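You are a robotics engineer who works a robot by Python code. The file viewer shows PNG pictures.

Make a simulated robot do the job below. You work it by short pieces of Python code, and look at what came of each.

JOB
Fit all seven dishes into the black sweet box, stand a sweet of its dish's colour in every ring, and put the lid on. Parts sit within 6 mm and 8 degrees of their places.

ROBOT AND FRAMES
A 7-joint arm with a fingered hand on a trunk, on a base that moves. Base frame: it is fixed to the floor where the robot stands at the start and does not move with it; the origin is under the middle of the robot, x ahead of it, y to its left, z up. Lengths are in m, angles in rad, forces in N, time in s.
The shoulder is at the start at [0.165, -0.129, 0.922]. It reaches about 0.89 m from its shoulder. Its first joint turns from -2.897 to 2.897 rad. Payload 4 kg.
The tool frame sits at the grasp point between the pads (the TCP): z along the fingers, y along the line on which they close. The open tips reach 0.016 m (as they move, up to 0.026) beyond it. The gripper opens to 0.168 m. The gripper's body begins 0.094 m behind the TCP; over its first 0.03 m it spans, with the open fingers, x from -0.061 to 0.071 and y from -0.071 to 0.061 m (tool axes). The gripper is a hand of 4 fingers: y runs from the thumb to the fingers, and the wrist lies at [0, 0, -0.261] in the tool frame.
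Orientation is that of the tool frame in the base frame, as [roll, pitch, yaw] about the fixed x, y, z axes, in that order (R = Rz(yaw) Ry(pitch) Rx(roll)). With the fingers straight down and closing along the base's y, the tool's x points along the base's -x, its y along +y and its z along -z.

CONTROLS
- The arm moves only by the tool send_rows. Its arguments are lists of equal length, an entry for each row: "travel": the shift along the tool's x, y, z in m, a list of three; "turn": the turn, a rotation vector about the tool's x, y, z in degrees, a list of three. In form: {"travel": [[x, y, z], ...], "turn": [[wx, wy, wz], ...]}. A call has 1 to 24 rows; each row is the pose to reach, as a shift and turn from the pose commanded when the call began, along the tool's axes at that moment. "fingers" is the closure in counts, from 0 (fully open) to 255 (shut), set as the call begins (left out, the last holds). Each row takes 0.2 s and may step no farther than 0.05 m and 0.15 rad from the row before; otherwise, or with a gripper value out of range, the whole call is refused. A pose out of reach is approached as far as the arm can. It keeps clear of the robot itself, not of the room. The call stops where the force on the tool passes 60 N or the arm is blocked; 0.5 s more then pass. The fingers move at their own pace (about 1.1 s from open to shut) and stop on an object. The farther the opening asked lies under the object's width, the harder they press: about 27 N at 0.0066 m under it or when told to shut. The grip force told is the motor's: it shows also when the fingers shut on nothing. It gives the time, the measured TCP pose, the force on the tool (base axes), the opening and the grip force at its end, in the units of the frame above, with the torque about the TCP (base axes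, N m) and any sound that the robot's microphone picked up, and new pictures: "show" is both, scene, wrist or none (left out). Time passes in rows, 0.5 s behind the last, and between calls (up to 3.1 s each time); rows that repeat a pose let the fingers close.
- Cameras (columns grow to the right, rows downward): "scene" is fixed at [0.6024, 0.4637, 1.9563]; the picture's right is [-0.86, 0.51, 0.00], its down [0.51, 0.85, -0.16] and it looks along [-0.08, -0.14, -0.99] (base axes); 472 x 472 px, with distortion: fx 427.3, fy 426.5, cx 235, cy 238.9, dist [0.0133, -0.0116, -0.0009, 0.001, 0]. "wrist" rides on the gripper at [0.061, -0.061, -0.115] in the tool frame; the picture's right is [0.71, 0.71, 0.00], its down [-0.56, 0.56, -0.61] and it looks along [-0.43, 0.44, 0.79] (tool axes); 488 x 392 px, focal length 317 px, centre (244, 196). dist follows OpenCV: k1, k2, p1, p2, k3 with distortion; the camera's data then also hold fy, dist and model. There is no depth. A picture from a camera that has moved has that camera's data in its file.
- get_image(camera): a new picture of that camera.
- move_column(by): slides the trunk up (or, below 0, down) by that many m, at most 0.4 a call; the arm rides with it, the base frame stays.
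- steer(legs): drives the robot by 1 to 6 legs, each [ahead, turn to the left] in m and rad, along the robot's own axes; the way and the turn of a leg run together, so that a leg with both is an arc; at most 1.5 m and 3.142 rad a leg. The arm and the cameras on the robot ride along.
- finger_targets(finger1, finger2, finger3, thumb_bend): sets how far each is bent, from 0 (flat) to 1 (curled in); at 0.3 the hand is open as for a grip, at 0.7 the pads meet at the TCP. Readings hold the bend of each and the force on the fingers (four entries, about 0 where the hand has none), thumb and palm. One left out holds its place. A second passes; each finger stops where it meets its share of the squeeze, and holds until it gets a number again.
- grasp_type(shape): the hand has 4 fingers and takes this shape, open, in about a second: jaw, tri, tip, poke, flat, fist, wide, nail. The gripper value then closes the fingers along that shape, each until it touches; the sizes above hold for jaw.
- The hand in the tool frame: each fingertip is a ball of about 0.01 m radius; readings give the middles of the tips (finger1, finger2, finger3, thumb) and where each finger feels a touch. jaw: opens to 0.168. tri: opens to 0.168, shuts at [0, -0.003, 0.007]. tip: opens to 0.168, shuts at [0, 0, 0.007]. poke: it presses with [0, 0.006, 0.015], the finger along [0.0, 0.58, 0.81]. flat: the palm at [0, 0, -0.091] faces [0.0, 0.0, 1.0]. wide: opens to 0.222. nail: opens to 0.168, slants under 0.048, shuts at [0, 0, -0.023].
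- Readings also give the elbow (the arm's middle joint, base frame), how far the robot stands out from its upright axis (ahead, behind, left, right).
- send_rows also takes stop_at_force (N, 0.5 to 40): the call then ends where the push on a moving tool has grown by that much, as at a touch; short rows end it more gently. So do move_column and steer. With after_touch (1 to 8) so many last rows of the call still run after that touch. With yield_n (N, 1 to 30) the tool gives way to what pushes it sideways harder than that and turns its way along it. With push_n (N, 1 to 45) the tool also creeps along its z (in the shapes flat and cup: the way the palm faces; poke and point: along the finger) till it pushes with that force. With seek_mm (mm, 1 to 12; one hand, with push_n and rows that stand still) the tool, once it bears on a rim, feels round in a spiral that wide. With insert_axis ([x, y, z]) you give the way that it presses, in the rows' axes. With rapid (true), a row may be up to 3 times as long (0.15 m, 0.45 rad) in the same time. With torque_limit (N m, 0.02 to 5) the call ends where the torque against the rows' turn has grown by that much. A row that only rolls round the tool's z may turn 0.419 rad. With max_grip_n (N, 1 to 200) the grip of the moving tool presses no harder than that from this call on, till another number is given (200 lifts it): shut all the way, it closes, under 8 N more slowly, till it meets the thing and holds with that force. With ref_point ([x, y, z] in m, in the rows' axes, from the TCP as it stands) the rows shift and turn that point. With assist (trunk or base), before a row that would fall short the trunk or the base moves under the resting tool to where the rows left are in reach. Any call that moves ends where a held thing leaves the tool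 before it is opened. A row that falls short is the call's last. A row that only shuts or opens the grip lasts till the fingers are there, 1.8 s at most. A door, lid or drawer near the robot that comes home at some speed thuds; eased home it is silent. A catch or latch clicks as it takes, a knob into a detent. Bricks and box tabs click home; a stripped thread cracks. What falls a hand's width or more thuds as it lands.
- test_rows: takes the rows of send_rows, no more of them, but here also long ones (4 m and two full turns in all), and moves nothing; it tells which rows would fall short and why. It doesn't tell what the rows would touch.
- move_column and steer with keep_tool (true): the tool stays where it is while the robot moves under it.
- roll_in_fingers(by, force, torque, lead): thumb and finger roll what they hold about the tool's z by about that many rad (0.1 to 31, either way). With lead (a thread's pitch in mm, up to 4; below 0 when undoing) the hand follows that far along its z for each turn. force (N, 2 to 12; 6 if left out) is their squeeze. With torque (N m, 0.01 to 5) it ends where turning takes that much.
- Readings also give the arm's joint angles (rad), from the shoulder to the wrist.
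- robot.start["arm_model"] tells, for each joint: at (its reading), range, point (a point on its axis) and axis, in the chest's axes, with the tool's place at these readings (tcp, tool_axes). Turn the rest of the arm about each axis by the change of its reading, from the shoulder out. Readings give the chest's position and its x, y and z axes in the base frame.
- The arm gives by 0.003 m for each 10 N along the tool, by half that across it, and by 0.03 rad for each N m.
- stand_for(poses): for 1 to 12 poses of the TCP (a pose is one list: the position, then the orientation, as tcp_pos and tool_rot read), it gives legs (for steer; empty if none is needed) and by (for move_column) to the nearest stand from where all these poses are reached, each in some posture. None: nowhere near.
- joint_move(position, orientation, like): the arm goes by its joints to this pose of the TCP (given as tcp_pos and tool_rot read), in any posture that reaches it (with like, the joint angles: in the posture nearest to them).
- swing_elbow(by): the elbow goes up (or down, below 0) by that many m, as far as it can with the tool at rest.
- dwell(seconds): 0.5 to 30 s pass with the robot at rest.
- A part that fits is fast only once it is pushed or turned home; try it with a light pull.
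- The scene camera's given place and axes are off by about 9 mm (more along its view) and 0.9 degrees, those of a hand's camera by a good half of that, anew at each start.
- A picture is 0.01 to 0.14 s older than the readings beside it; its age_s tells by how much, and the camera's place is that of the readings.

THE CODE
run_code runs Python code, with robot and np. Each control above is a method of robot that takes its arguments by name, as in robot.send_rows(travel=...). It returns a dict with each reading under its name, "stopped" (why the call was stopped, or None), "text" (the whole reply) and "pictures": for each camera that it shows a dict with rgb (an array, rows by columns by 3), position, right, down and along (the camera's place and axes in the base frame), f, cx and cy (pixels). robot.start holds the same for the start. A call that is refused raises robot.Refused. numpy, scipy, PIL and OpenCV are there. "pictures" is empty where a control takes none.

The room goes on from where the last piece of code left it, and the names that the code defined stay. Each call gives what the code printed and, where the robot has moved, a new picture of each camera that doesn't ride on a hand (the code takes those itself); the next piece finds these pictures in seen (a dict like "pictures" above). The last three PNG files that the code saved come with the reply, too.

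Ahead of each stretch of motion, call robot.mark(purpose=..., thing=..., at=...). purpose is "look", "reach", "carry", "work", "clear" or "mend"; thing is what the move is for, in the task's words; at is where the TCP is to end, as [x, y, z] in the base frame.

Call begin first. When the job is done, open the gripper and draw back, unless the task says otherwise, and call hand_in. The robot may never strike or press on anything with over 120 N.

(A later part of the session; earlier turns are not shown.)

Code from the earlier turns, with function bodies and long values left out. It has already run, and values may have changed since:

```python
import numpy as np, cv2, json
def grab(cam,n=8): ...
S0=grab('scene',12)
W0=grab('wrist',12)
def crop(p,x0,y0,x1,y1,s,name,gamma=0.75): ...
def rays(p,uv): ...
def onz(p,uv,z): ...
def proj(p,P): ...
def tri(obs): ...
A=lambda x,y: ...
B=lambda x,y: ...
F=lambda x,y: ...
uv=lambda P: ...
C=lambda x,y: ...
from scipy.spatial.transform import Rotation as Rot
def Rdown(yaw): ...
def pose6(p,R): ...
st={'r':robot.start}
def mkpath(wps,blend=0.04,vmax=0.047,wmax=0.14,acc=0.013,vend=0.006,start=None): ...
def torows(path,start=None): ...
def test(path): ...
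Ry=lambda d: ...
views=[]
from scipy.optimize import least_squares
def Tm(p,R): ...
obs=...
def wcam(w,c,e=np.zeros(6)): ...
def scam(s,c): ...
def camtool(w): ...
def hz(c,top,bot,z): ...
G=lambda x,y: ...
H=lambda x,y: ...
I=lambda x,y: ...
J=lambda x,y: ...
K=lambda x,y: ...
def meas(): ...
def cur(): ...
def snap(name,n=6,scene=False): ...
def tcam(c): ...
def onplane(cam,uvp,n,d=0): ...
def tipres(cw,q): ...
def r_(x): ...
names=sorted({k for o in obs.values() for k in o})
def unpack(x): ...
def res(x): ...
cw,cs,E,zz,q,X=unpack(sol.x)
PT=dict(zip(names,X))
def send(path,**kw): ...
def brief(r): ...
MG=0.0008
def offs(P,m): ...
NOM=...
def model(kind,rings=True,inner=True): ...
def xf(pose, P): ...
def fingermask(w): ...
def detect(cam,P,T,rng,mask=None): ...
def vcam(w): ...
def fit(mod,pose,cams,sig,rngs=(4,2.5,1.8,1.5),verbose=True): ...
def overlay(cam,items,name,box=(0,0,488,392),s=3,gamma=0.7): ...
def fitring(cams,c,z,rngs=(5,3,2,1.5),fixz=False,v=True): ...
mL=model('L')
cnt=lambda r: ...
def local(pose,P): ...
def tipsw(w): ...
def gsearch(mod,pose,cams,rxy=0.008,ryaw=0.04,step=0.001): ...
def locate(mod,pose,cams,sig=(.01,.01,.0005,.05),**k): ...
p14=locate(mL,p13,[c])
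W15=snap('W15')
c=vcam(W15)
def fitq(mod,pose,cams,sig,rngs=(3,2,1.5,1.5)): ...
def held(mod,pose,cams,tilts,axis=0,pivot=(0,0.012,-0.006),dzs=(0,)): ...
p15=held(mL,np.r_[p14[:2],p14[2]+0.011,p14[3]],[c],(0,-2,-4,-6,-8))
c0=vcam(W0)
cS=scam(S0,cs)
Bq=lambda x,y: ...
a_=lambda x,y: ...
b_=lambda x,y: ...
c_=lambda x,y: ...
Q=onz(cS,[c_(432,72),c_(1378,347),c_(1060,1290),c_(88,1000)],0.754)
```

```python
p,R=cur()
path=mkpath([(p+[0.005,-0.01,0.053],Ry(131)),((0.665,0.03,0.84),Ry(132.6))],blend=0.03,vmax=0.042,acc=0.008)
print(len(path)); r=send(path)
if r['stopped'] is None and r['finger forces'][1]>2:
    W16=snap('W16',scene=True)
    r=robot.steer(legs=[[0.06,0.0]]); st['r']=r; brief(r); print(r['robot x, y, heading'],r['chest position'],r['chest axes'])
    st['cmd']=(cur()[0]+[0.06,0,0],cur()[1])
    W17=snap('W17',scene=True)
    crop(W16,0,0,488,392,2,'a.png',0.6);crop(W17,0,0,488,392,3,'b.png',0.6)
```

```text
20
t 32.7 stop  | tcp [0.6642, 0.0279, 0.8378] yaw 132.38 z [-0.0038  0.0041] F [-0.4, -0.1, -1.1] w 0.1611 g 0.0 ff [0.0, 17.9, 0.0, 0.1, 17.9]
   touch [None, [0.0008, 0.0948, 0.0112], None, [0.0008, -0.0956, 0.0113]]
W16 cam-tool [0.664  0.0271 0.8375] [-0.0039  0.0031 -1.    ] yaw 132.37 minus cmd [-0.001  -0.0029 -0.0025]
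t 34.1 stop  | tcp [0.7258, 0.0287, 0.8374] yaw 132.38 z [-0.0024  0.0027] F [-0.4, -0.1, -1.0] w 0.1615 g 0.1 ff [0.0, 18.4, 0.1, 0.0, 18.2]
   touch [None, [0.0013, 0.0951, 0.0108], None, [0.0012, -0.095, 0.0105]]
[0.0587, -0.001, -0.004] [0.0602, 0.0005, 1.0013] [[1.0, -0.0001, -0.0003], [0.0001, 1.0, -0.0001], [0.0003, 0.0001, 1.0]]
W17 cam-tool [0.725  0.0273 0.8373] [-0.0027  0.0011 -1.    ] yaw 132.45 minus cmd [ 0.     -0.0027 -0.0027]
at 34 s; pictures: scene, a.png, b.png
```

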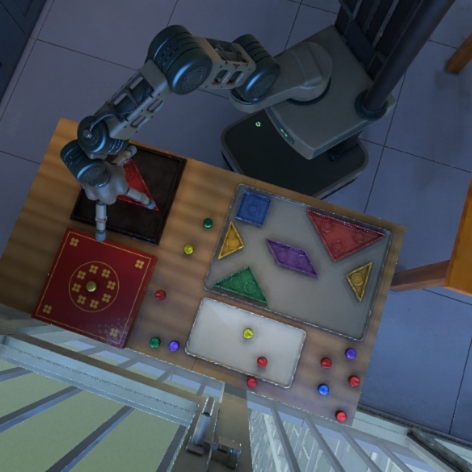

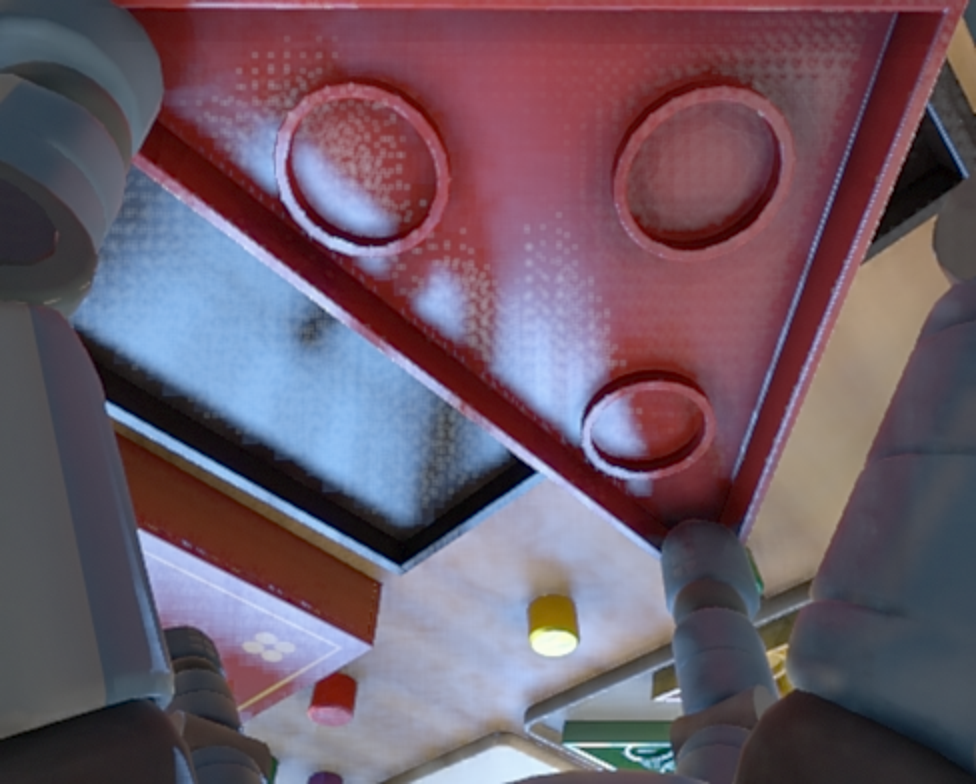

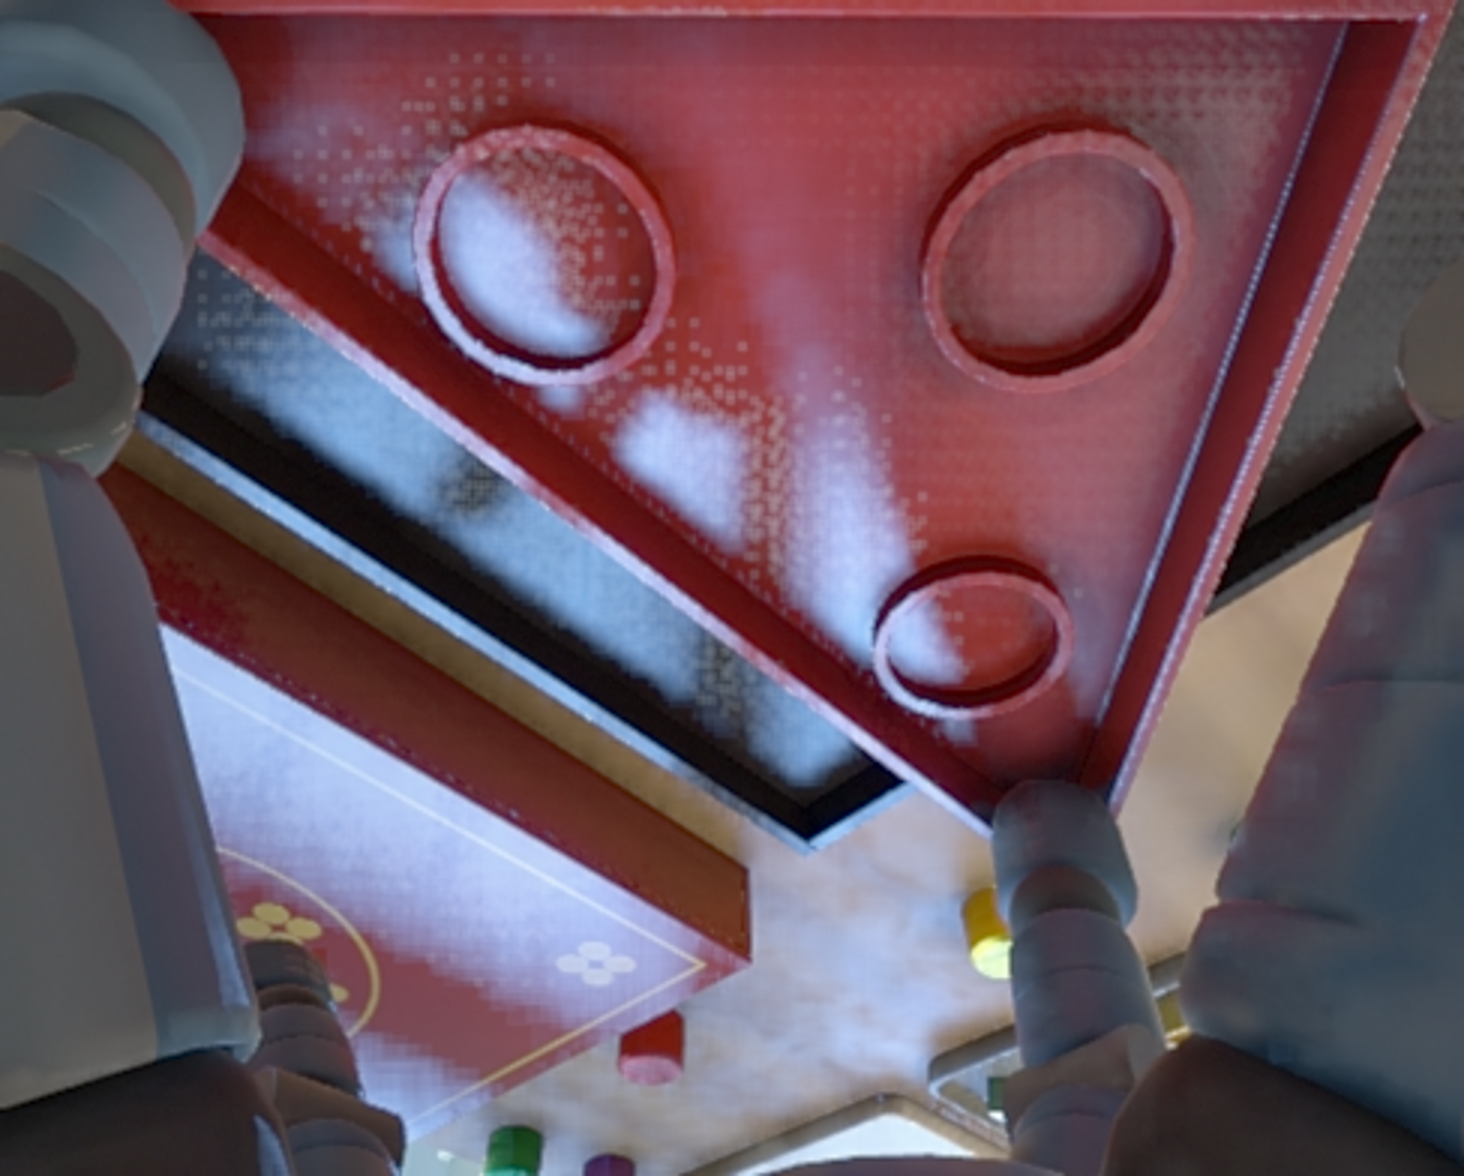

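```python
VW={w['name']:w for w in views}
h2=lambda x,y:(x/2,y/2)
obs['W10']={'sr4':F(600,902),'sp2':F(881,918),'sb':F(480,1019),'sr5':F(768,1046),'sr6':F(547,1139)}
obs['W15']={'sr4':h2(394,631),'sp2':h2(587,641),'sb':h2(313,707),'sr5':h2(509,727)}
obs['W16']={'sy1':h2(554,642),'bFLi':h2(402,567),'lNL':h2(374,647)}
obs['W17']={'bFLi':F(809,841),'lNL':F(751,961),'sr1':F(651,1067)}
obs['W0'].update({'bFLi':b_(1240,303),'lNL':Bq(620,1043)})
obs['S'].update({'lNL':B(812,790)})
PT['bFLi']=onz(c0,b_(1240,303),0.771); PT['lNL']=np.array([0.7276,0.2179,0.7846])
def bundle():
    global cw,cs,zz,q,PT,names
    vn=[k for k in obs if k!='S']; NV=len(vn); names=sorted({k for o in obs.values() for k in o})
    def unpack(x): return x[:6],x[6:12],x[12:12+6*NV].reshape(NV,6),x[12+6*NV:16+6*NV],x[16+6*NV:22+6*NV],x[22+6*NV:].reshape(-1,3)
    def res(x):
        cw,cs,E,zz,q,X=unpack(x); r=[cw[:3]/0.005,cw[3:]/0.006,cs[:3]/0.008,cs[3:]/0.01,(E[:,:3]/0.0006).ravel(),(E[:,3:]/0.0012).ravel()]
        for v,o in obs.items():
            cam=scam(S0,cs) if v=='S' else wcam(VW[v],cw,E[vn.index(v)])
            idx=[names.index(k) for k in o]
            sg=np.array([ (0.3 if k[0] in 'stk' else 0.8) if v=='S' else 0.5 for k in o])[:,None]
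            r.append(((proj(cam,X[idx])-np.array(list(o.values())))/sg).ravel())
        r.append([(P[2]-zz['dstq'.index(n[0])])/0.0003 for n,P in zip(names,X) if n[0] in 'dstq'])
        r.append(tipres(cw,q)*0.5); r.append([(q[2]-0.0095)/0.003,q[3]/0.002])
        return np.concatenate(r)
    sol=least_squares(res,np.r_[cw,cs,np.zeros(6*NV),zz,q,np.array([PT[n] for n in names]).ravel()],loss='soft_l1',x_scale=0.001,max_nfev=25)
    cw,cs,E,zz,q,X=unpack(sol.x);print('cw',cw,'\ncs',cs,'\n',E[:,:3].round(4).tolist(),zz,np.sqrt(np.mean(sol.fun**2)))
    PT.update(dict(zip(names,X)))
    for v,e in zip(vn,E): VW[v]['E']=e
q=np.array([0.0122,0.0122,0.011,0.0031,0.5628,-0.2807])
bundle(); print(PT['bFLi'],PT['lNL'],PT['knob'])
```

```text
cw [ 0.0052  0.0004  0.0049  0.0014  0.0043 -0.001 ] 
cs [ 0.0061 -0.0061  0.0027 -0.0025 -0.0016  0.0038] 
 [[-0.0008, 0.0001, 0.0], [-0.0, 0.0006, 0.0004], [0.0, -0.0001, -0.0003], [0.0002, -0.0011, -0.0011], [0.0, 0.0001, 0.0005], [-0.0003, 0.0001, -0.0004], [-0.0, -0.0001, 0.0002], [0.0005, -0.0002, -0.0002], [0.0, 0.0002, 0.0005]] [0.7698 0.7694 0.7734 0.7605] 0.5428516390986085
[0.7061 0.167  0.7766] [0.725  0.2171 0.7843] [0.9106 0.2047 0.8073]
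at 34 s; pictures: none, as the robot has not moved
```

```python
def sqmodel(hs,zs=None,step=0.003):
    pts=[];tan=[];tag=[]
    for j,h in enumerate(hs):
        P=np.array([[-1,-1],[1,-1],[1,1],[-1,1]])*h
        for i in range(4):
            a,b=P[i],P[(i+1)%4]
            for t in np.linspace(0.015,0.985,80): pts.append(np.r_[a+(b-a)*t,0 if zs is None else zs[j]]);tan.append(np.r_[(b-a)/(2*h),0]);tag.append(4*j+i)
    return np.array(pts),np.array(tan),np.array(tag)
def addmask(c,kind,pose,grow=-0.002):
    P=offs(NOM[kind],grow); W=np.r_[xf(pose,np.c_[P,0*P[:,0]]),xf(pose,np.c_[P,0*P[:,0]-0.016])]
    hull=cv2.convexHull(proj(c,W).clip(-5000,5000).astype(np.int32)); c['mask']=c['mask'].copy(); cv2.fillConvexPoly(c['mask'],hull,1)
def totool(w,pose):
    T=Tm(pose[:3],Rot.from_rotvec([0,0,pose[3]]).as_matrix()@Rot.from_rotvec([*np.r_[pose[4:],0,0][:2],0]).as_matrix()); E=w.get('E',np.zeros(6))
    return np.linalg.inv(Tm(w['tp']+E[:3],Rot.from_rotvec(E[3:]).as_matrix()@w['tR']))@T
def T2pose(T):
    yaw=np.arctan2(T[1,0],T[0,0]); rv=Rot.from_matrix(Rot.from_rotvec([0,0,-yaw]).as_matrix()@T[:3,:3]).as_rotvec(); return np.r_[T[:3,3],yaw+rv[2],rv[:2]]
def toworld(w,Tt):
    E=w.get('E',np.zeros(6)); return T2pose(Tm(w['tp']+E[:3],Rot.from_rotvec(E[3:]).as_matrix()@w['tR'])@Tt)
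Th=totool(W15,p15)
c16,c17,c0=vcam(W16),vcam(W17),vcam(W0)
p16=held(mL,toworld(W16,Th),[c16],(1,-1,-3)); p17=held(mL,toworld(W17,Th),[c17],(1,-1,-3))
Th=totool(W17,p17); print(Th,totool(W16,p16))
addmask(c16,'L',p16); addmask(c17,'L',p17)
bx=np.array([0.7005,-0.002,0.7745,np.radians(42.6-90),0.121,0.005])
for rng in (4,3,2,1.5):
    P,T,_=sqmodel([bx[4],bx[4]+bx[5]]); cams=[c0,c16,c17]
    dets=[detect(c,xf(bx[:4],P),xf(bx[:4],P+T)-xf(bx[:4],P),rng,c['mask']) for c in cams]
    def f(x):
        P=sqmodel([x[4],x[4]+x[5]])[0]
        return np.concatenate([((proj(c,xf(x[:4],P[ok]))-q_[ok])*n[ok]).sum(1)/0.5 for c,(q_,n,ok) in zip(cams,dets)]+[[(x[5]-0.005)/0.0002]])
    s=least_squares(f,bx,loss='cauchy',x_scale=0.001); bx=s.x
print(bx,np.degrees(bx[3])+90,np.median(abs(s.fun))/2)
W=xf(bx[:4],sqmodel([bx[4],bx[4]+bx[5]])[0])
overlay(c17,[(W,(255,255,0)),(xf(p17,mL[0]),(0,255,0))],'a.png',gamma=0.5)
overlay(c16,[(W,(255,255,0))],'b.png',gamma=0.5)
overlay(c0,[(W,(255,255,0))],'c.png',(40,115,240,285),6,gamma=0.5)
```

```text
held [0.6726 0.0329 0.8312] yaw 132.24 tilt [ 1.61 -0.18] scores [421, 421, 327]
held [0.733  0.0338 0.8316] yaw 132.31 tilt [ 1.96 -0.02] scores [409, 408, 327]
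[[-0.0021  0.9994 -0.0332 -0.0101]
 [ 1.      0.0022  0.0025 -0.0008]
 [ 0.0025 -0.0332 -0.9994  0.0062]
 [ 0.      0.      0.      1.    ]] [[-0.002   0.9996 -0.0272 -0.0101]
 [ 1.      0.0021  0.0016 -0.0009]
 [ 0.0017 -0.0272 -0.9996  0.0061]
 [ 0.      0.      0.      1.    ]]
[ 0.7     0.0014  0.7697 -0.8333  0.1236  0.    ] 42.25310876555975 0.36149727067436466
at 34 s; pictures: a.png, b.png, c.png
```

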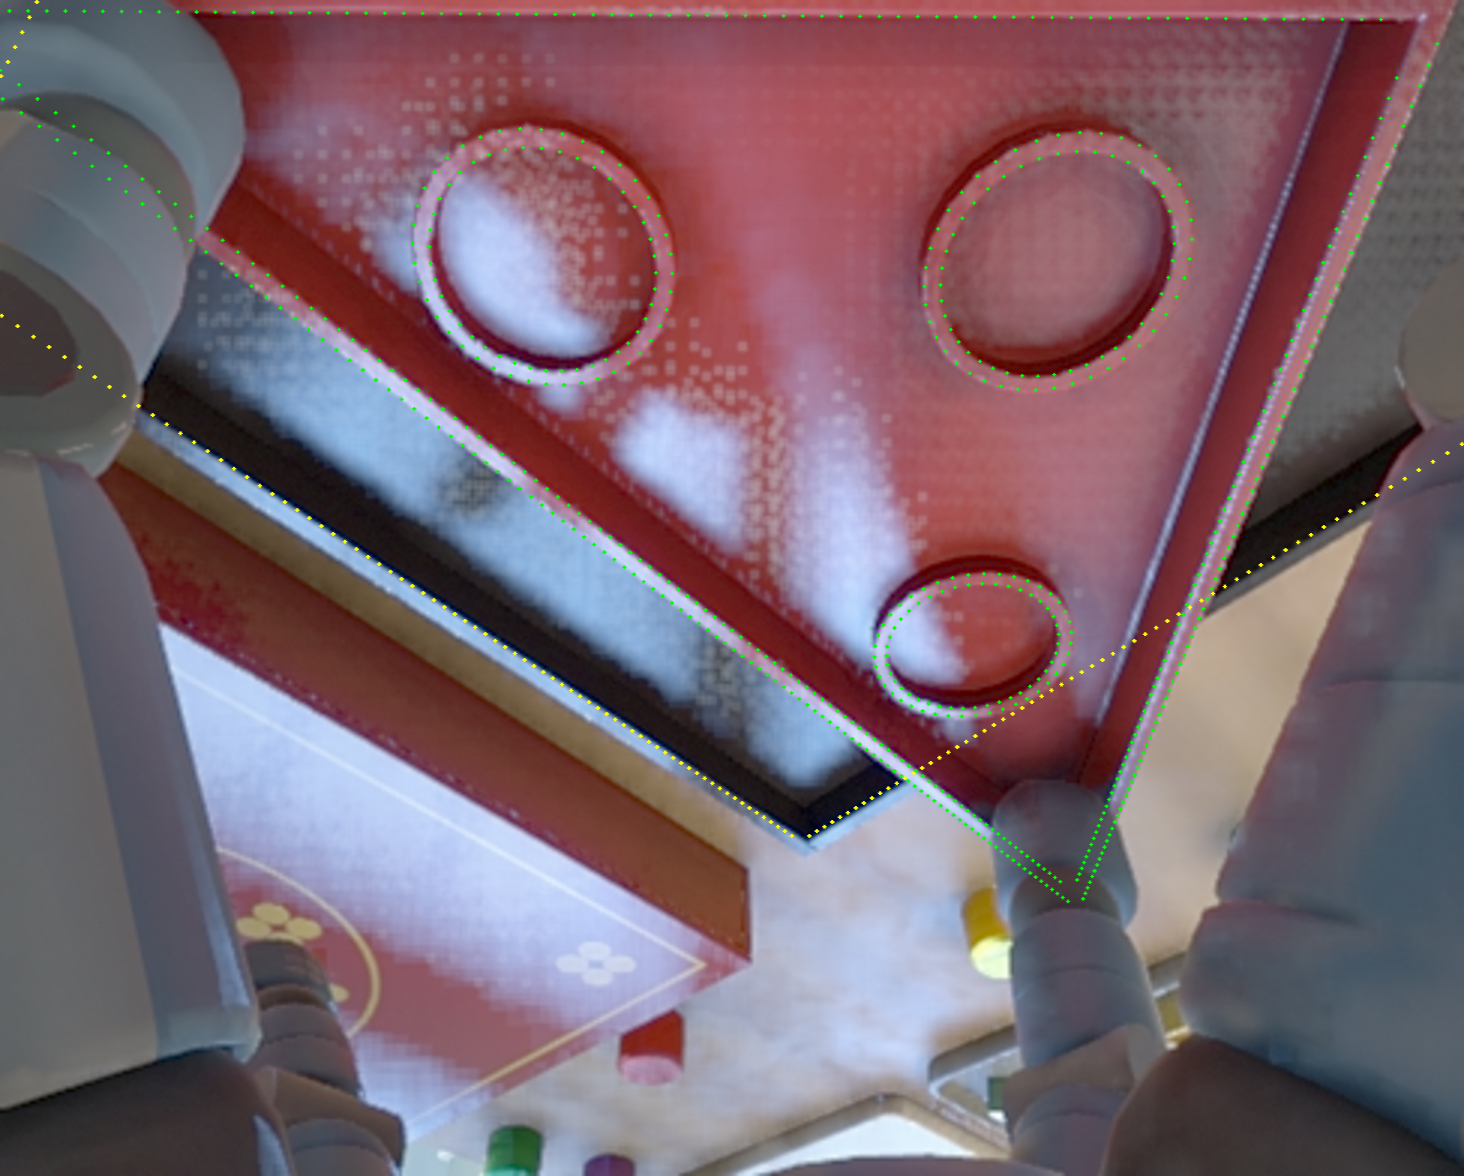

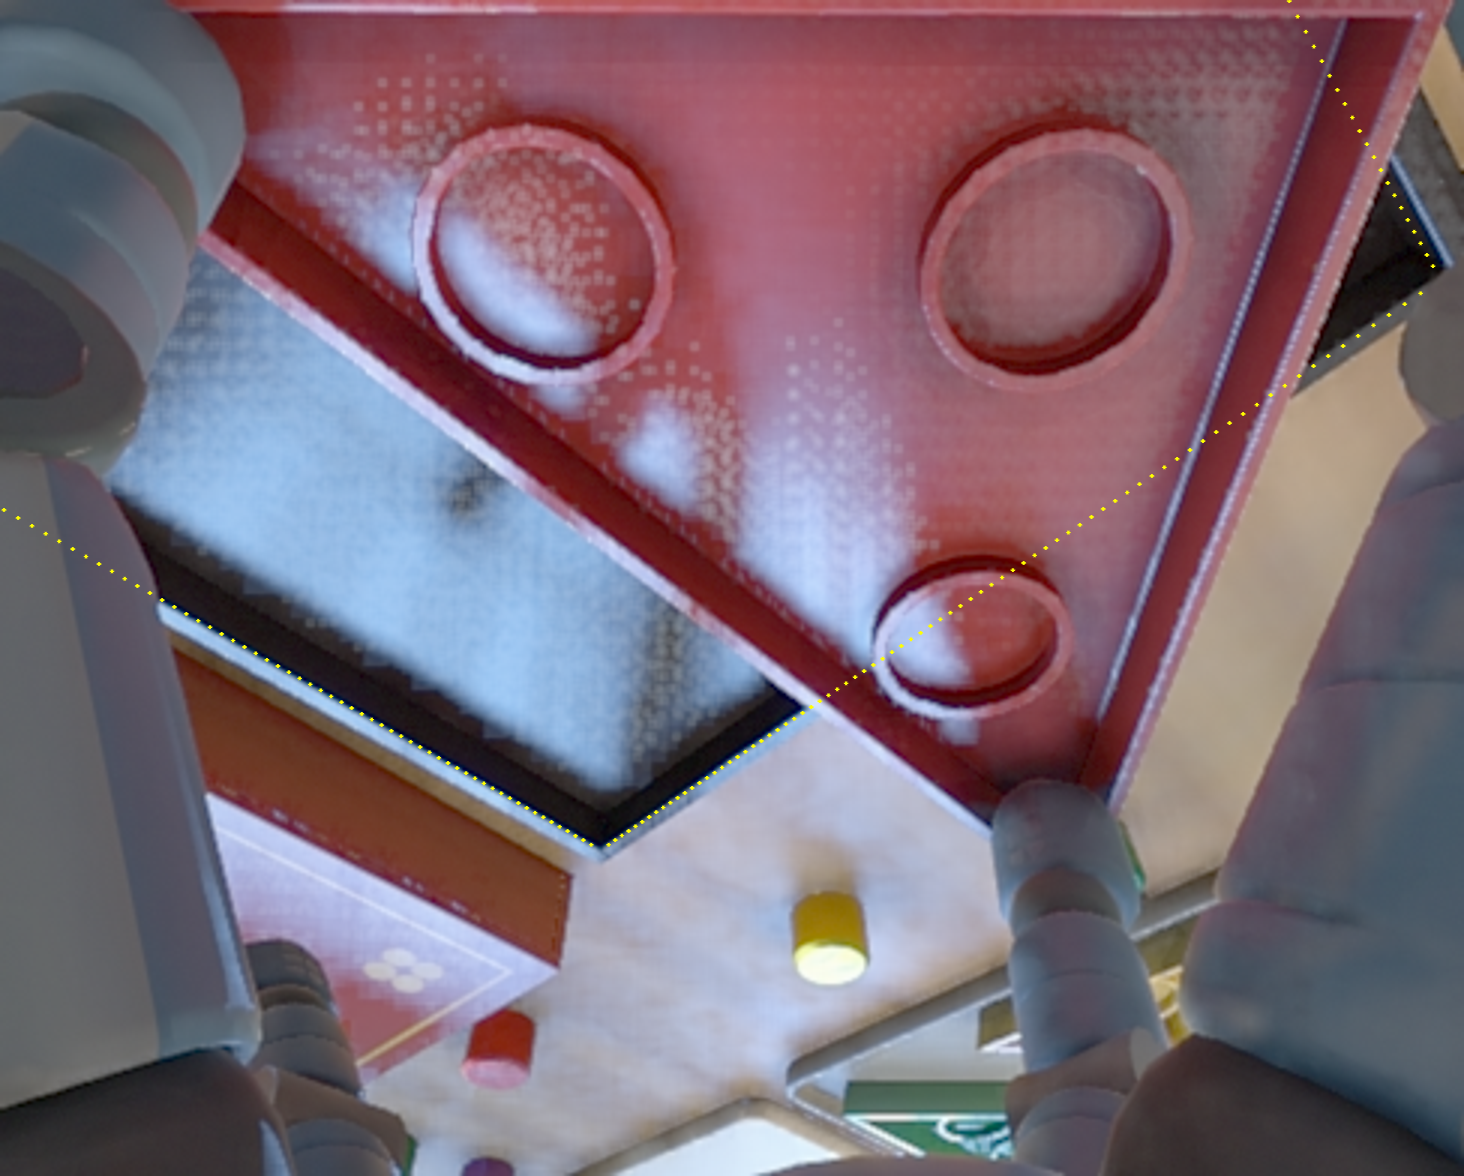

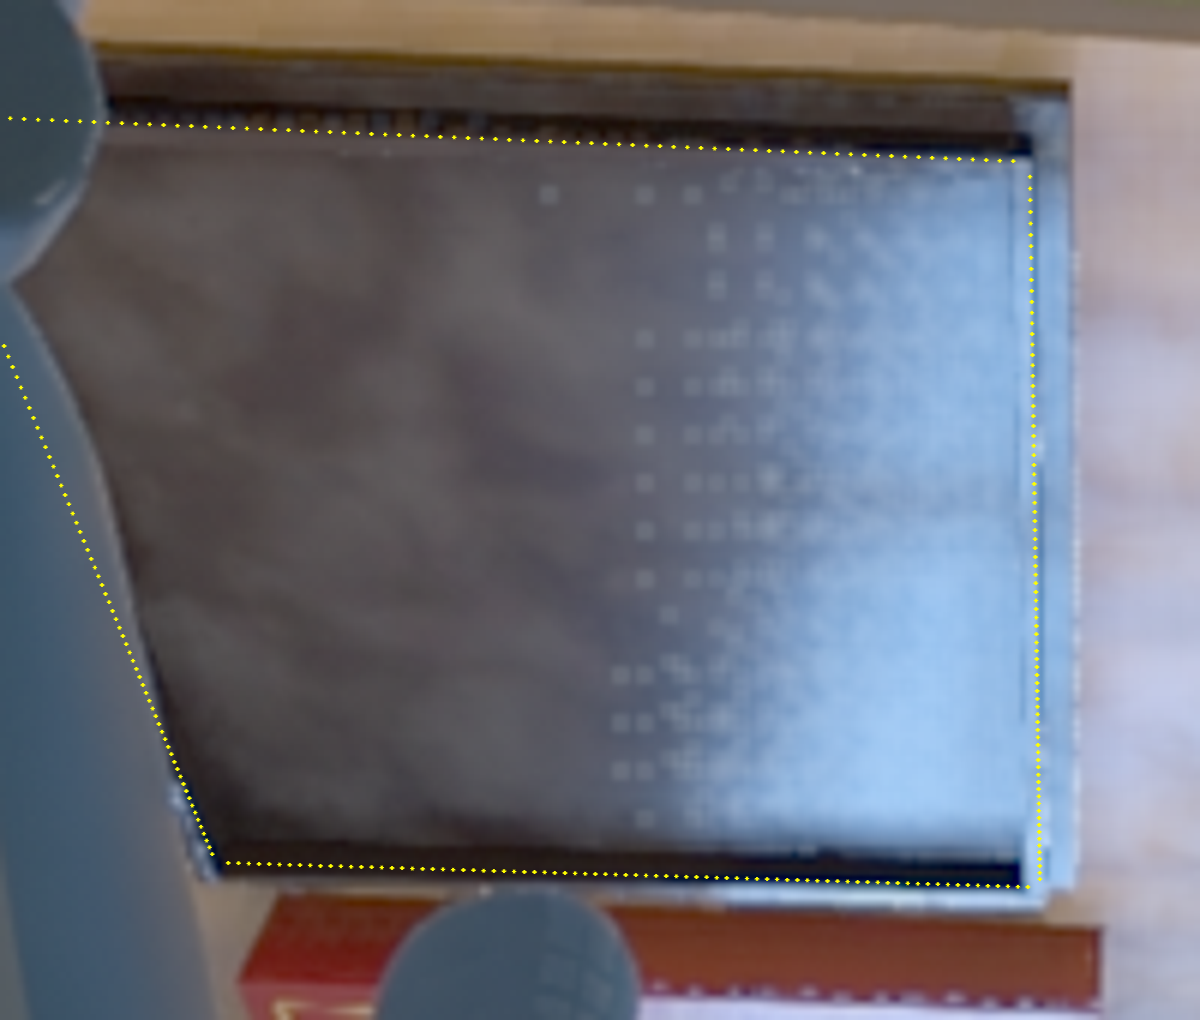

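```python
k0=lambda x,y:(40+x/6,115+y/6)
# (camera, side 0 near 1 right 2 far 3 left, outer?, pixels)
picks=[(c17,2,0,[F(150,410),F(805,839)]),(c17,2,1,[F(140,428),F(805,854)]),(c17,3,0,[F(812,838),F(900,781),F(1225,587),F(1375,497)]),(c17,3,1,[F(812,853),F(912,788),F(1210,612),F(1368,519)]),
(c16,2,0,[F(165,600),F(600,847)]),(c16,2,1,[F(160,617),F(600,861)]),(c16,3,0,[F(606,846),F(810,705),F(1310,368),F(1425,288)]),(c16,3,1,[F(606,860),F(820,711),F(1295,393),F(1410,321)]),(c16,0,0,[F(1390,168),F(1442,268)]),
(c0,0,1,[k0(200,126),k0(1025,160)]),(c0,3,1,[k0(1031,200),k0(1040,850)]),(c0,3,0,[k0(1014,200),k0(1020,850)]),(c0,2,0,[k0(230,864),k0(1015,886)]),(c0,2,1,[k0(840,902),k0(1040,910)]),(c0,1,0,[k0(190,800),k0(218,862)])]
def boxres(x,picks):
    out=[]
    for c,sd,o,px in picks:
        h=x[4]+o*x[5]; P=xf(x[:4],np.array([[-1,-1],[1,-1],[1,1],[-1,1]])*h); a,b=P[sd],P[(sd+1)%4]
        n=np.cross(a-c['position'],b-c['position']); n/=np.linalg.norm(n); out.append(rays(c,px)@n*317)
    return np.concatenate(out)
s=least_squares(lambda x:boxres(x,picks),np.r_[bx[:4],0.121,0.005],x_scale=0.001); bx=s.x
print(bx,np.degrees(bx[3])+90,s.fun.round(1),np.sqrt(np.diag(np.linalg.inv(s.jac.T@s.jac)))*0.6)
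print('wall depth',hz(c17,F(809,841),F(807,806),bx[2]),hz(c16,F(603,849),F(603,815),bx[2]))
print('lid',hz(c17,F(751,961),F(749,869),PT['lNL'][2]))
```

```text
[ 0.6995 -0.001   0.7743 -0.8307  0.1208  0.0045] 42.406856074850964 [-0.  -0.4  0.9 -0.2  0.4 -0.7 -0.2 -0.2  1.  -0.5 -0.2 -0.  -0.6 -0.7  0.4 -0.2  0.1 -0.3  0.8  0.4 -0.  -1.4 -0.8  0.5  0.7  0.3 -0.6 -0.7  0.4
 -0.   0.9 -0.8 -0.2 -0.2  1.5  1.9 -0.7 -0.9] [0.0002 0.0003 0.0004 0.0014 0.0003 0.0002]
wall depth (np.float64(0.0129), np.float64(0.2990216835465964)) (np.float64(0.0123), np.float64(1.3796339336401233))
lid (np.float64(0.034300000000000004), np.float64(0.01920465973436529))
at 34 s; pictures: none, as the robot has not moved
```

```python
ZR=0.778
def boxpose(x,y,deg,z=ZR): return np.r_[xf(bx[:4],[[x,y]])[0][:2],z,bx[3]+np.radians(deg)]
def pose2T(p): return Tm(p[:3],Rot.from_rotvec([0,0,p[3]]).as_matrix()@Rot.from_rotvec([*np.r_[p[4:],0,0][:2],0]).as_matrix())
def toolfor(pose,Th):
    T=pose2T(pose)@np.linalg.inv(Th); return T[:3,3],T[:3,:3]
def bloc(pose):
    l=local(bx[:4],pose[:3]); return np.r_[l*1000,(np.degrees(pose[3]-bx[3])+180)%360-180,np.degrees(pose[4:])].round(1)
tgt=boxpose(0,0.1203,180)
pt,Rt=toolfor(tgt,Th); print(pt,Rt[:,2])
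off=np.array([0,-0.002,-0.002])
path=mkpath([(pt+[0,0,0.018]-off,Rt)],vmax=0.025,acc=0.007,vend=0.004)
test(path[-1:])
r=send(path)
W18=snap('W18',scene=True); c=vcam(W18)
p18=held(mL,toworld(W18,Th),[c],(1,0,-1)); Th=totool(W18,p18); print(bloc(p18))
BW=lambda:xf(bx[:4],sqmodel([bx[4],bx[4]+bx[5]])[0])
overlay(c,[(BW(),(255,255,0)),(xf(p18,mL[0]),(0,255,0))],'a.png',gamma=0.5)
```

```text
[0.7803 0.0738 0.7839] [ 0.0228  0.0243 -0.9994]
every row is in reach
fingertips at the last pose, as now bent (base frame): [[0.689, -0.01, 0.811], [0.721, 0.141, 0.796], [0.872, 0.157, 0.818], [0.842, 0.008, 0.795]]
t 36.0 stop  | tcp [0.7812, 0.0739, 0.8015] yaw 132.32 z [0.0205 0.0235] F [0.6, 0.5, -1.1] w 0.1598 g 0.1 ff [0.0, 21.7, 0.0, 0.0, 18.4]
   touch [None, [0.0013, 0.0965, 0.0111], None, [0.0014, -0.0952, 0.0092]]
W18 cam-tool [0.7795 0.0743 0.8017] [ 0.0203  0.0245 -0.9995] yaw 132.30 minus cmd [-0.0008 -0.0014 -0.0022]
held [0.7868 0.0814 0.796 ] yaw 132.23 tilt [ 0.49 -0.11] scores [417, 417, 417]
[ -2.  120.   21.7 179.8   0.5  -0.1]
at 36 s; pictures: scene, a.png
```

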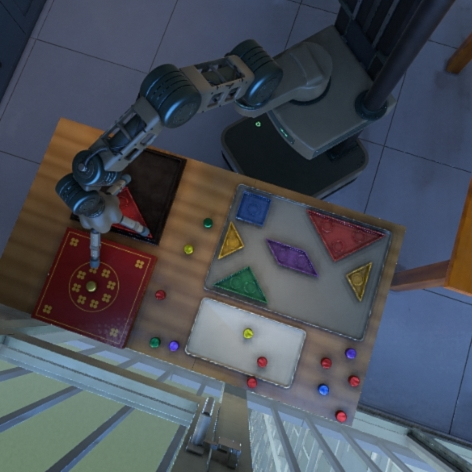

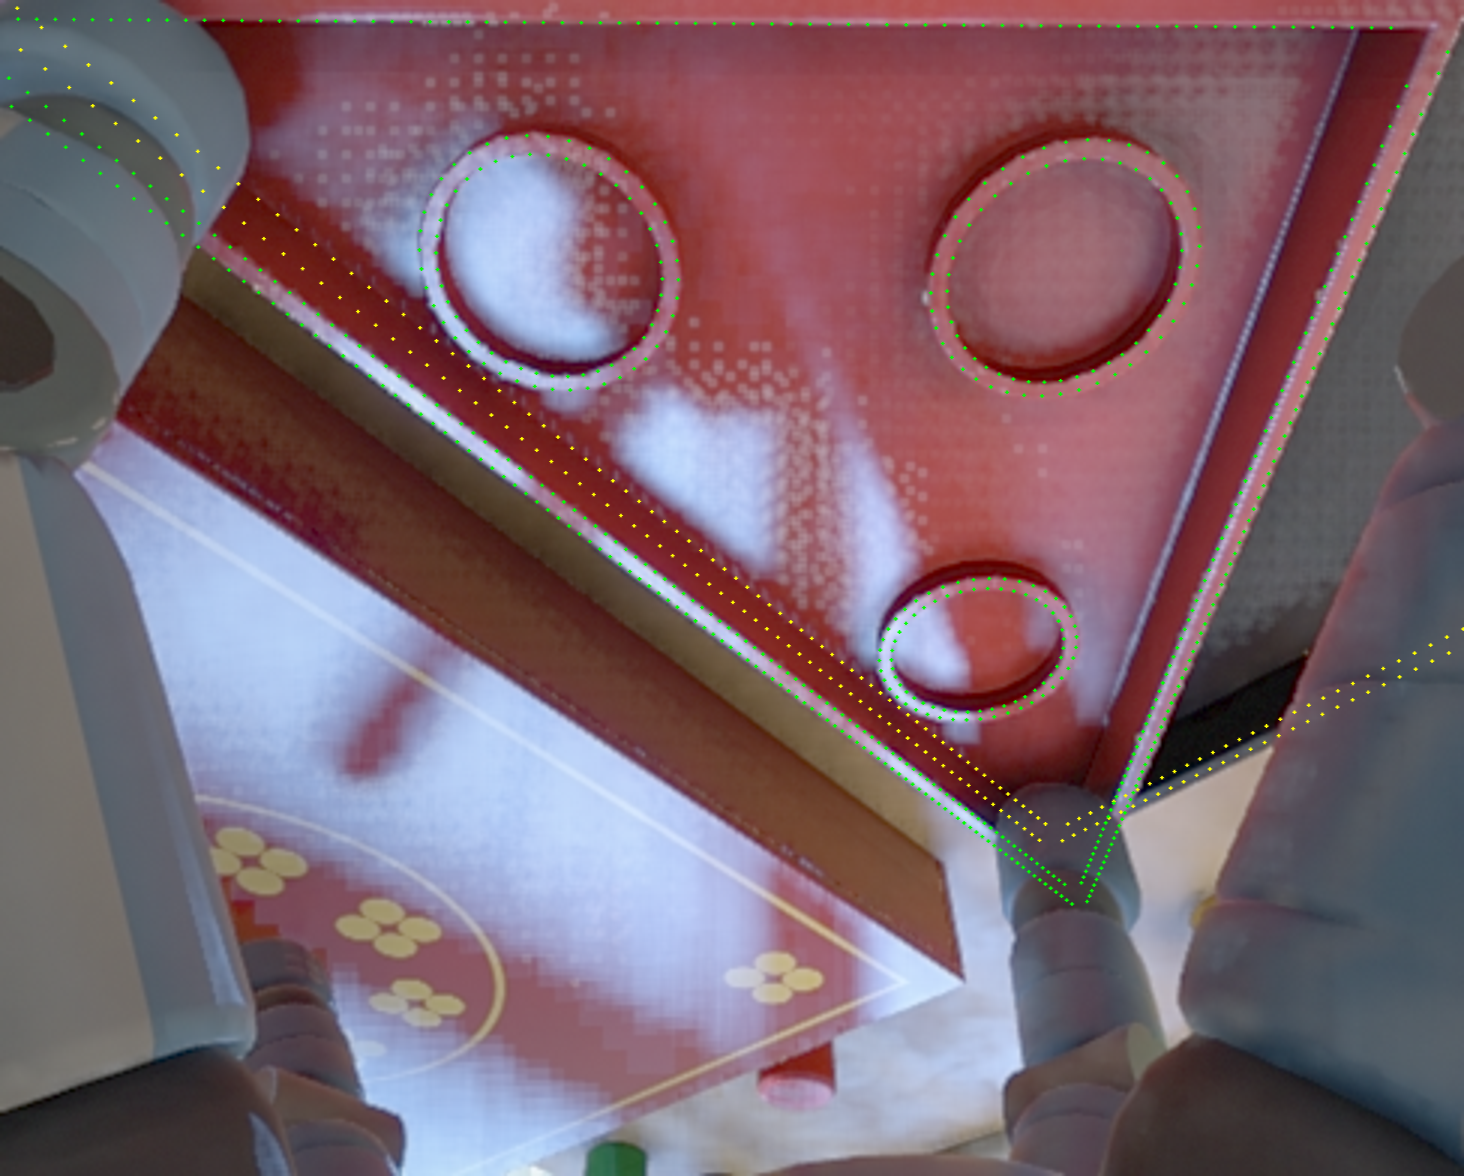

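```python
BX=xf(np.r_[0,0,0,bx[3]],[[1,0]])[0]; BY=xf(np.r_[0,0,0,bx[3]],[[0,1]])[0]
p,R=cur(); R=Rot.from_rotvec([0,0,np.radians(0.15)]).as_matrix()@R
p=p+BX*0.0013
path=[(p-[0,0,d],R) for d in (0.003,0.007,0.011,0.014,0.016,0.0175,0.019,0.0205,0.022)]
r=send(path,stop_at_force=3)
W19=snap('W19'); c=vcam(W19)
p19=held(mL,toworld(W19,Th),[c],(0,)); print(bloc(p19))
overlay(c,[(BW(),(255,255,0)),(xf(p19,mL[0]),(0,255,0))],'a.png',gamma=0.5)
```

```text
t 38.2 stop stopped in row 9: the force on the tool changed by as much as was asked; the commanded pose now lies on the row's line, as far along as the tool got | tcp [0.7817, 0.0736, 0.7842] yaw 132.32 z [0.024  0.0197] F [-1.0, -1.0, 0.6] w 0.161 g 0.1 ff [0.1, 21.1, 0.1, 0.0, 21.2]
   touch [None, [0.0011, 0.0952, 0.0114], None, [0.0001, -0.096, 0.0104]]
W19 cam-tool [0.7806 0.0725 0.7833] [ 0.025   0.0201 -0.9995] yaw 132.34 minus cmd [-0.0006 -0.0023 -0.0009]
held [0.7885 0.0788 0.7771] yaw 132.21 tilt [1.56 0.2 ] scores [420]
[  1.1 119.5   2.8 179.8   1.6   0.2]
at 38 s; pictures: scene, a.png
```

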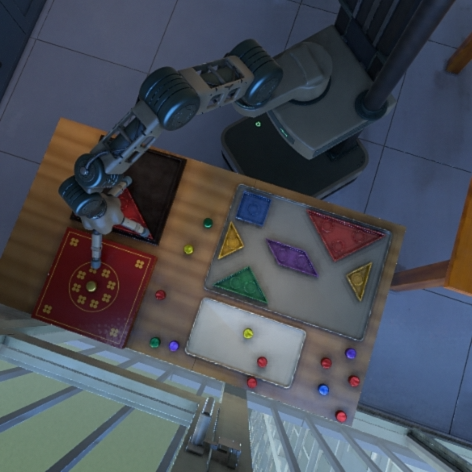

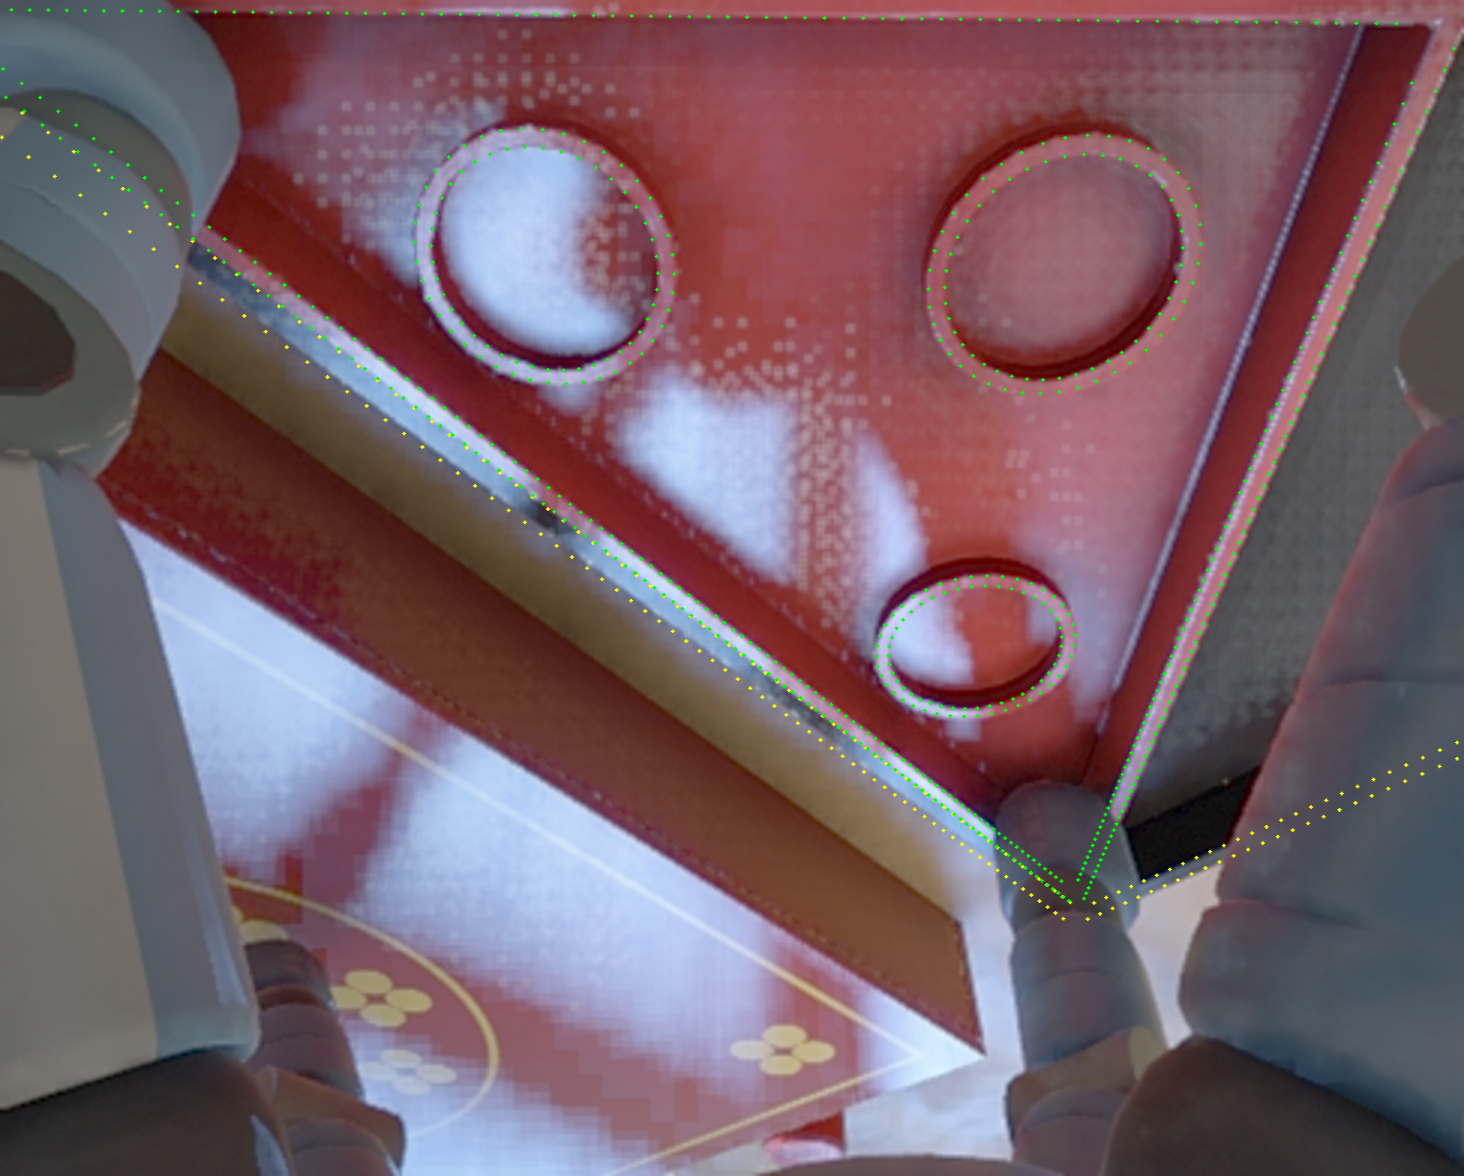

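```python
robot.mark(purpose='clear',thing='red dish',at=[0.72,0.06,0.86])
p,R=cur()
a=p-BY*0.002+[0,0,0.001]
path=[(p+[0,0,0.0003],R),(a,R)]+mkpath([(a+[0,0,0.03],R),((0.70,0.06,0.86),Ry(131))],start=(a,R),blend=0.02,acc=0.008,vmax=0.035)
r=send(path,fingers=40)
W20=snap('W20',scene=True); c=vcam(W20)
pL2=locate(mL,tgt,[c],sig=(.01,.01,.002,.05)); print(bloc(pL2))
overlay(c,[(BW(),(255,255,0)),(xf(pL2,mL[0]),(0,255,0))],'a.png',gamma=0.5)
```

```text
t 40.7 stop  | tcp [0.7006, 0.0586, 0.8613] yaw 130.83 z [-0.0031  0.0021] F [-0.2, 0.4, -0.7] w 0.142 g 0.0 ff [0.0, 0.0, 0.1, 0.0, 0.1]
W20 cam-tool [0.7006 0.0574 0.8596] [-0.0025  0.0043 -1.    ] yaw 130.87 minus cmd [ 0.0006 -0.0026 -0.0004]
fit [0.7896 0.0794 0.7786] yaw 132.44 tilt [] n 516 med px 0.22
[   1.4  120.7    4.3 -180. ]
at 41 s; pictures: scene, a.png
```

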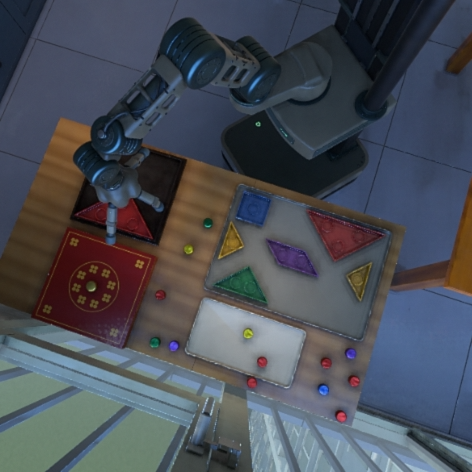

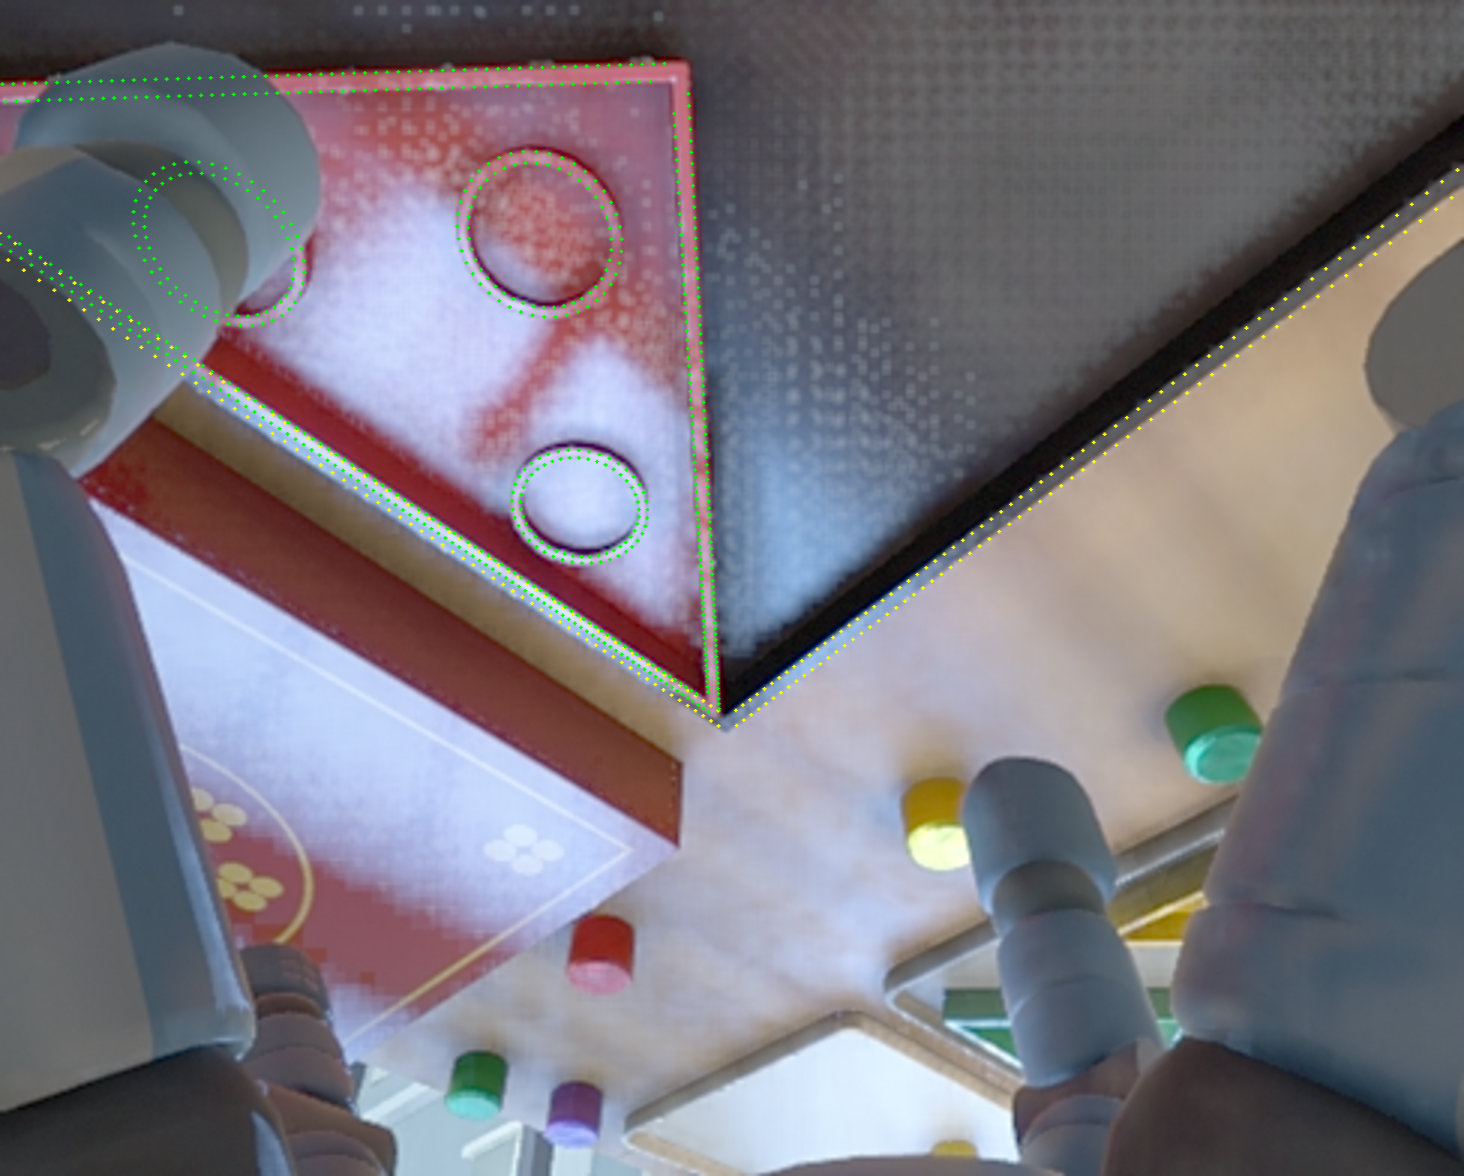

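```python
def tripose(a,apex,b):
    mid=(a+b)/2; e=(b-a); e/=np.linalg.norm(e); n=np.array([-e[1],e[0],0]); n*=np.sign(n@(apex-mid)); h=np.linalg.norm(b-a)/2
    return np.r_[(mid-n*MG)[:2],0.7698,np.arctan2(n[1],n[0])-np.pi/2]
DP={'r1':tripose(PT['dr10'],PT['dr11'],PT['dr12']),'y1':tripose(PT['dy10'],PT['dy11'],PT['dy12']),'y2':tripose(PT['dy20'],PT['dy21'],PT['dy22']),'g':tripose(PT['dg0'],PT['dg1'],PT['dg2'])}
DP['p']=np.r_[np.mean([PT['dp%d'%i] for i in range(4)],0)[:2],0.7698,np.radians(41-90)]
DP['b']=np.r_[np.mean([PT['db%d'%i] for i in range(4)],0)[:2],0.7698,np.radians(41-90)]
for k,v in DP.items(): print(k,v[:3],np.degrees(v[3]))
placed={'L2':('L',pL2)}
gp=xf(DP['r1'],[[0,0.0155]])[0]
robot.mark(purpose='reach',thing='red dish',at=[float(gp[0]),float(gp[1]),0.775])
path=mkpath([((0.40,0.36,0.86),Ry(131)),((gp[0]+0.02,gp[1]-0.004,0.83),Ry(131)),((gp[0],gp[1],0.80),Ry(131))],blend=[0.15,0.02])
test(path); r=send(path,fingers=51)
W21=snap('W21'); c=vcam(W21)
pk=locate(mL,DP['r1'],[c])
overlay(c,[(xf(pk,mL[0]),(0,255,0))],'a.png',s=2)
print(local(pk,tipsw(W21)))
```

```text
r1 [0.2153 0.4025 0.7698] -49.03561104663042
y1 [0.5363 0.2714 0.7698] 41.15918076892561
y2 [0.258  0.5736 0.7698] -140.3978645348598
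g [0.5773 0.4251 0.7698] -228.67701211818942
p [0.3999 0.4101 0.7698] -49.0
b [0.4194 0.2354 0.7698] -49.0
every row is in reach
fingertips at the last pose, as now bent (base frame): [[0.135, 0.332, 0.815], [0.177, 0.474, 0.795], [0.323, 0.494, 0.815], [0.281, 0.353, 0.795]]
t 44.6 stop  | tcp [0.2275, 0.4137, 0.8019] yaw 130.83 z [-0.0031  0.0021] F [-0.8, -0.7, 0.1] w 0.1329 g 0.0 ff [0.0, 0.0, 0.0, 0.0, 0.0]
W21 cam-tool [0.2261 0.4138 0.8017] [-0.0038  0.003  -1.    ] yaw 130.92 minus cmd [-0.0009  0.0011  0.0017]
fit [0.2141 0.4014 0.7694] yaw -49.05 tilt [] n 643 med px 0.23
[[-0.0012 -0.107   0.0449]
 [-0.0792  0.0173  0.0258]
 [-0.0012  0.1413  0.0449]
 [ 0.0746  0.0169  0.0242]]
at 45 s; pictures: scene, a.png
```

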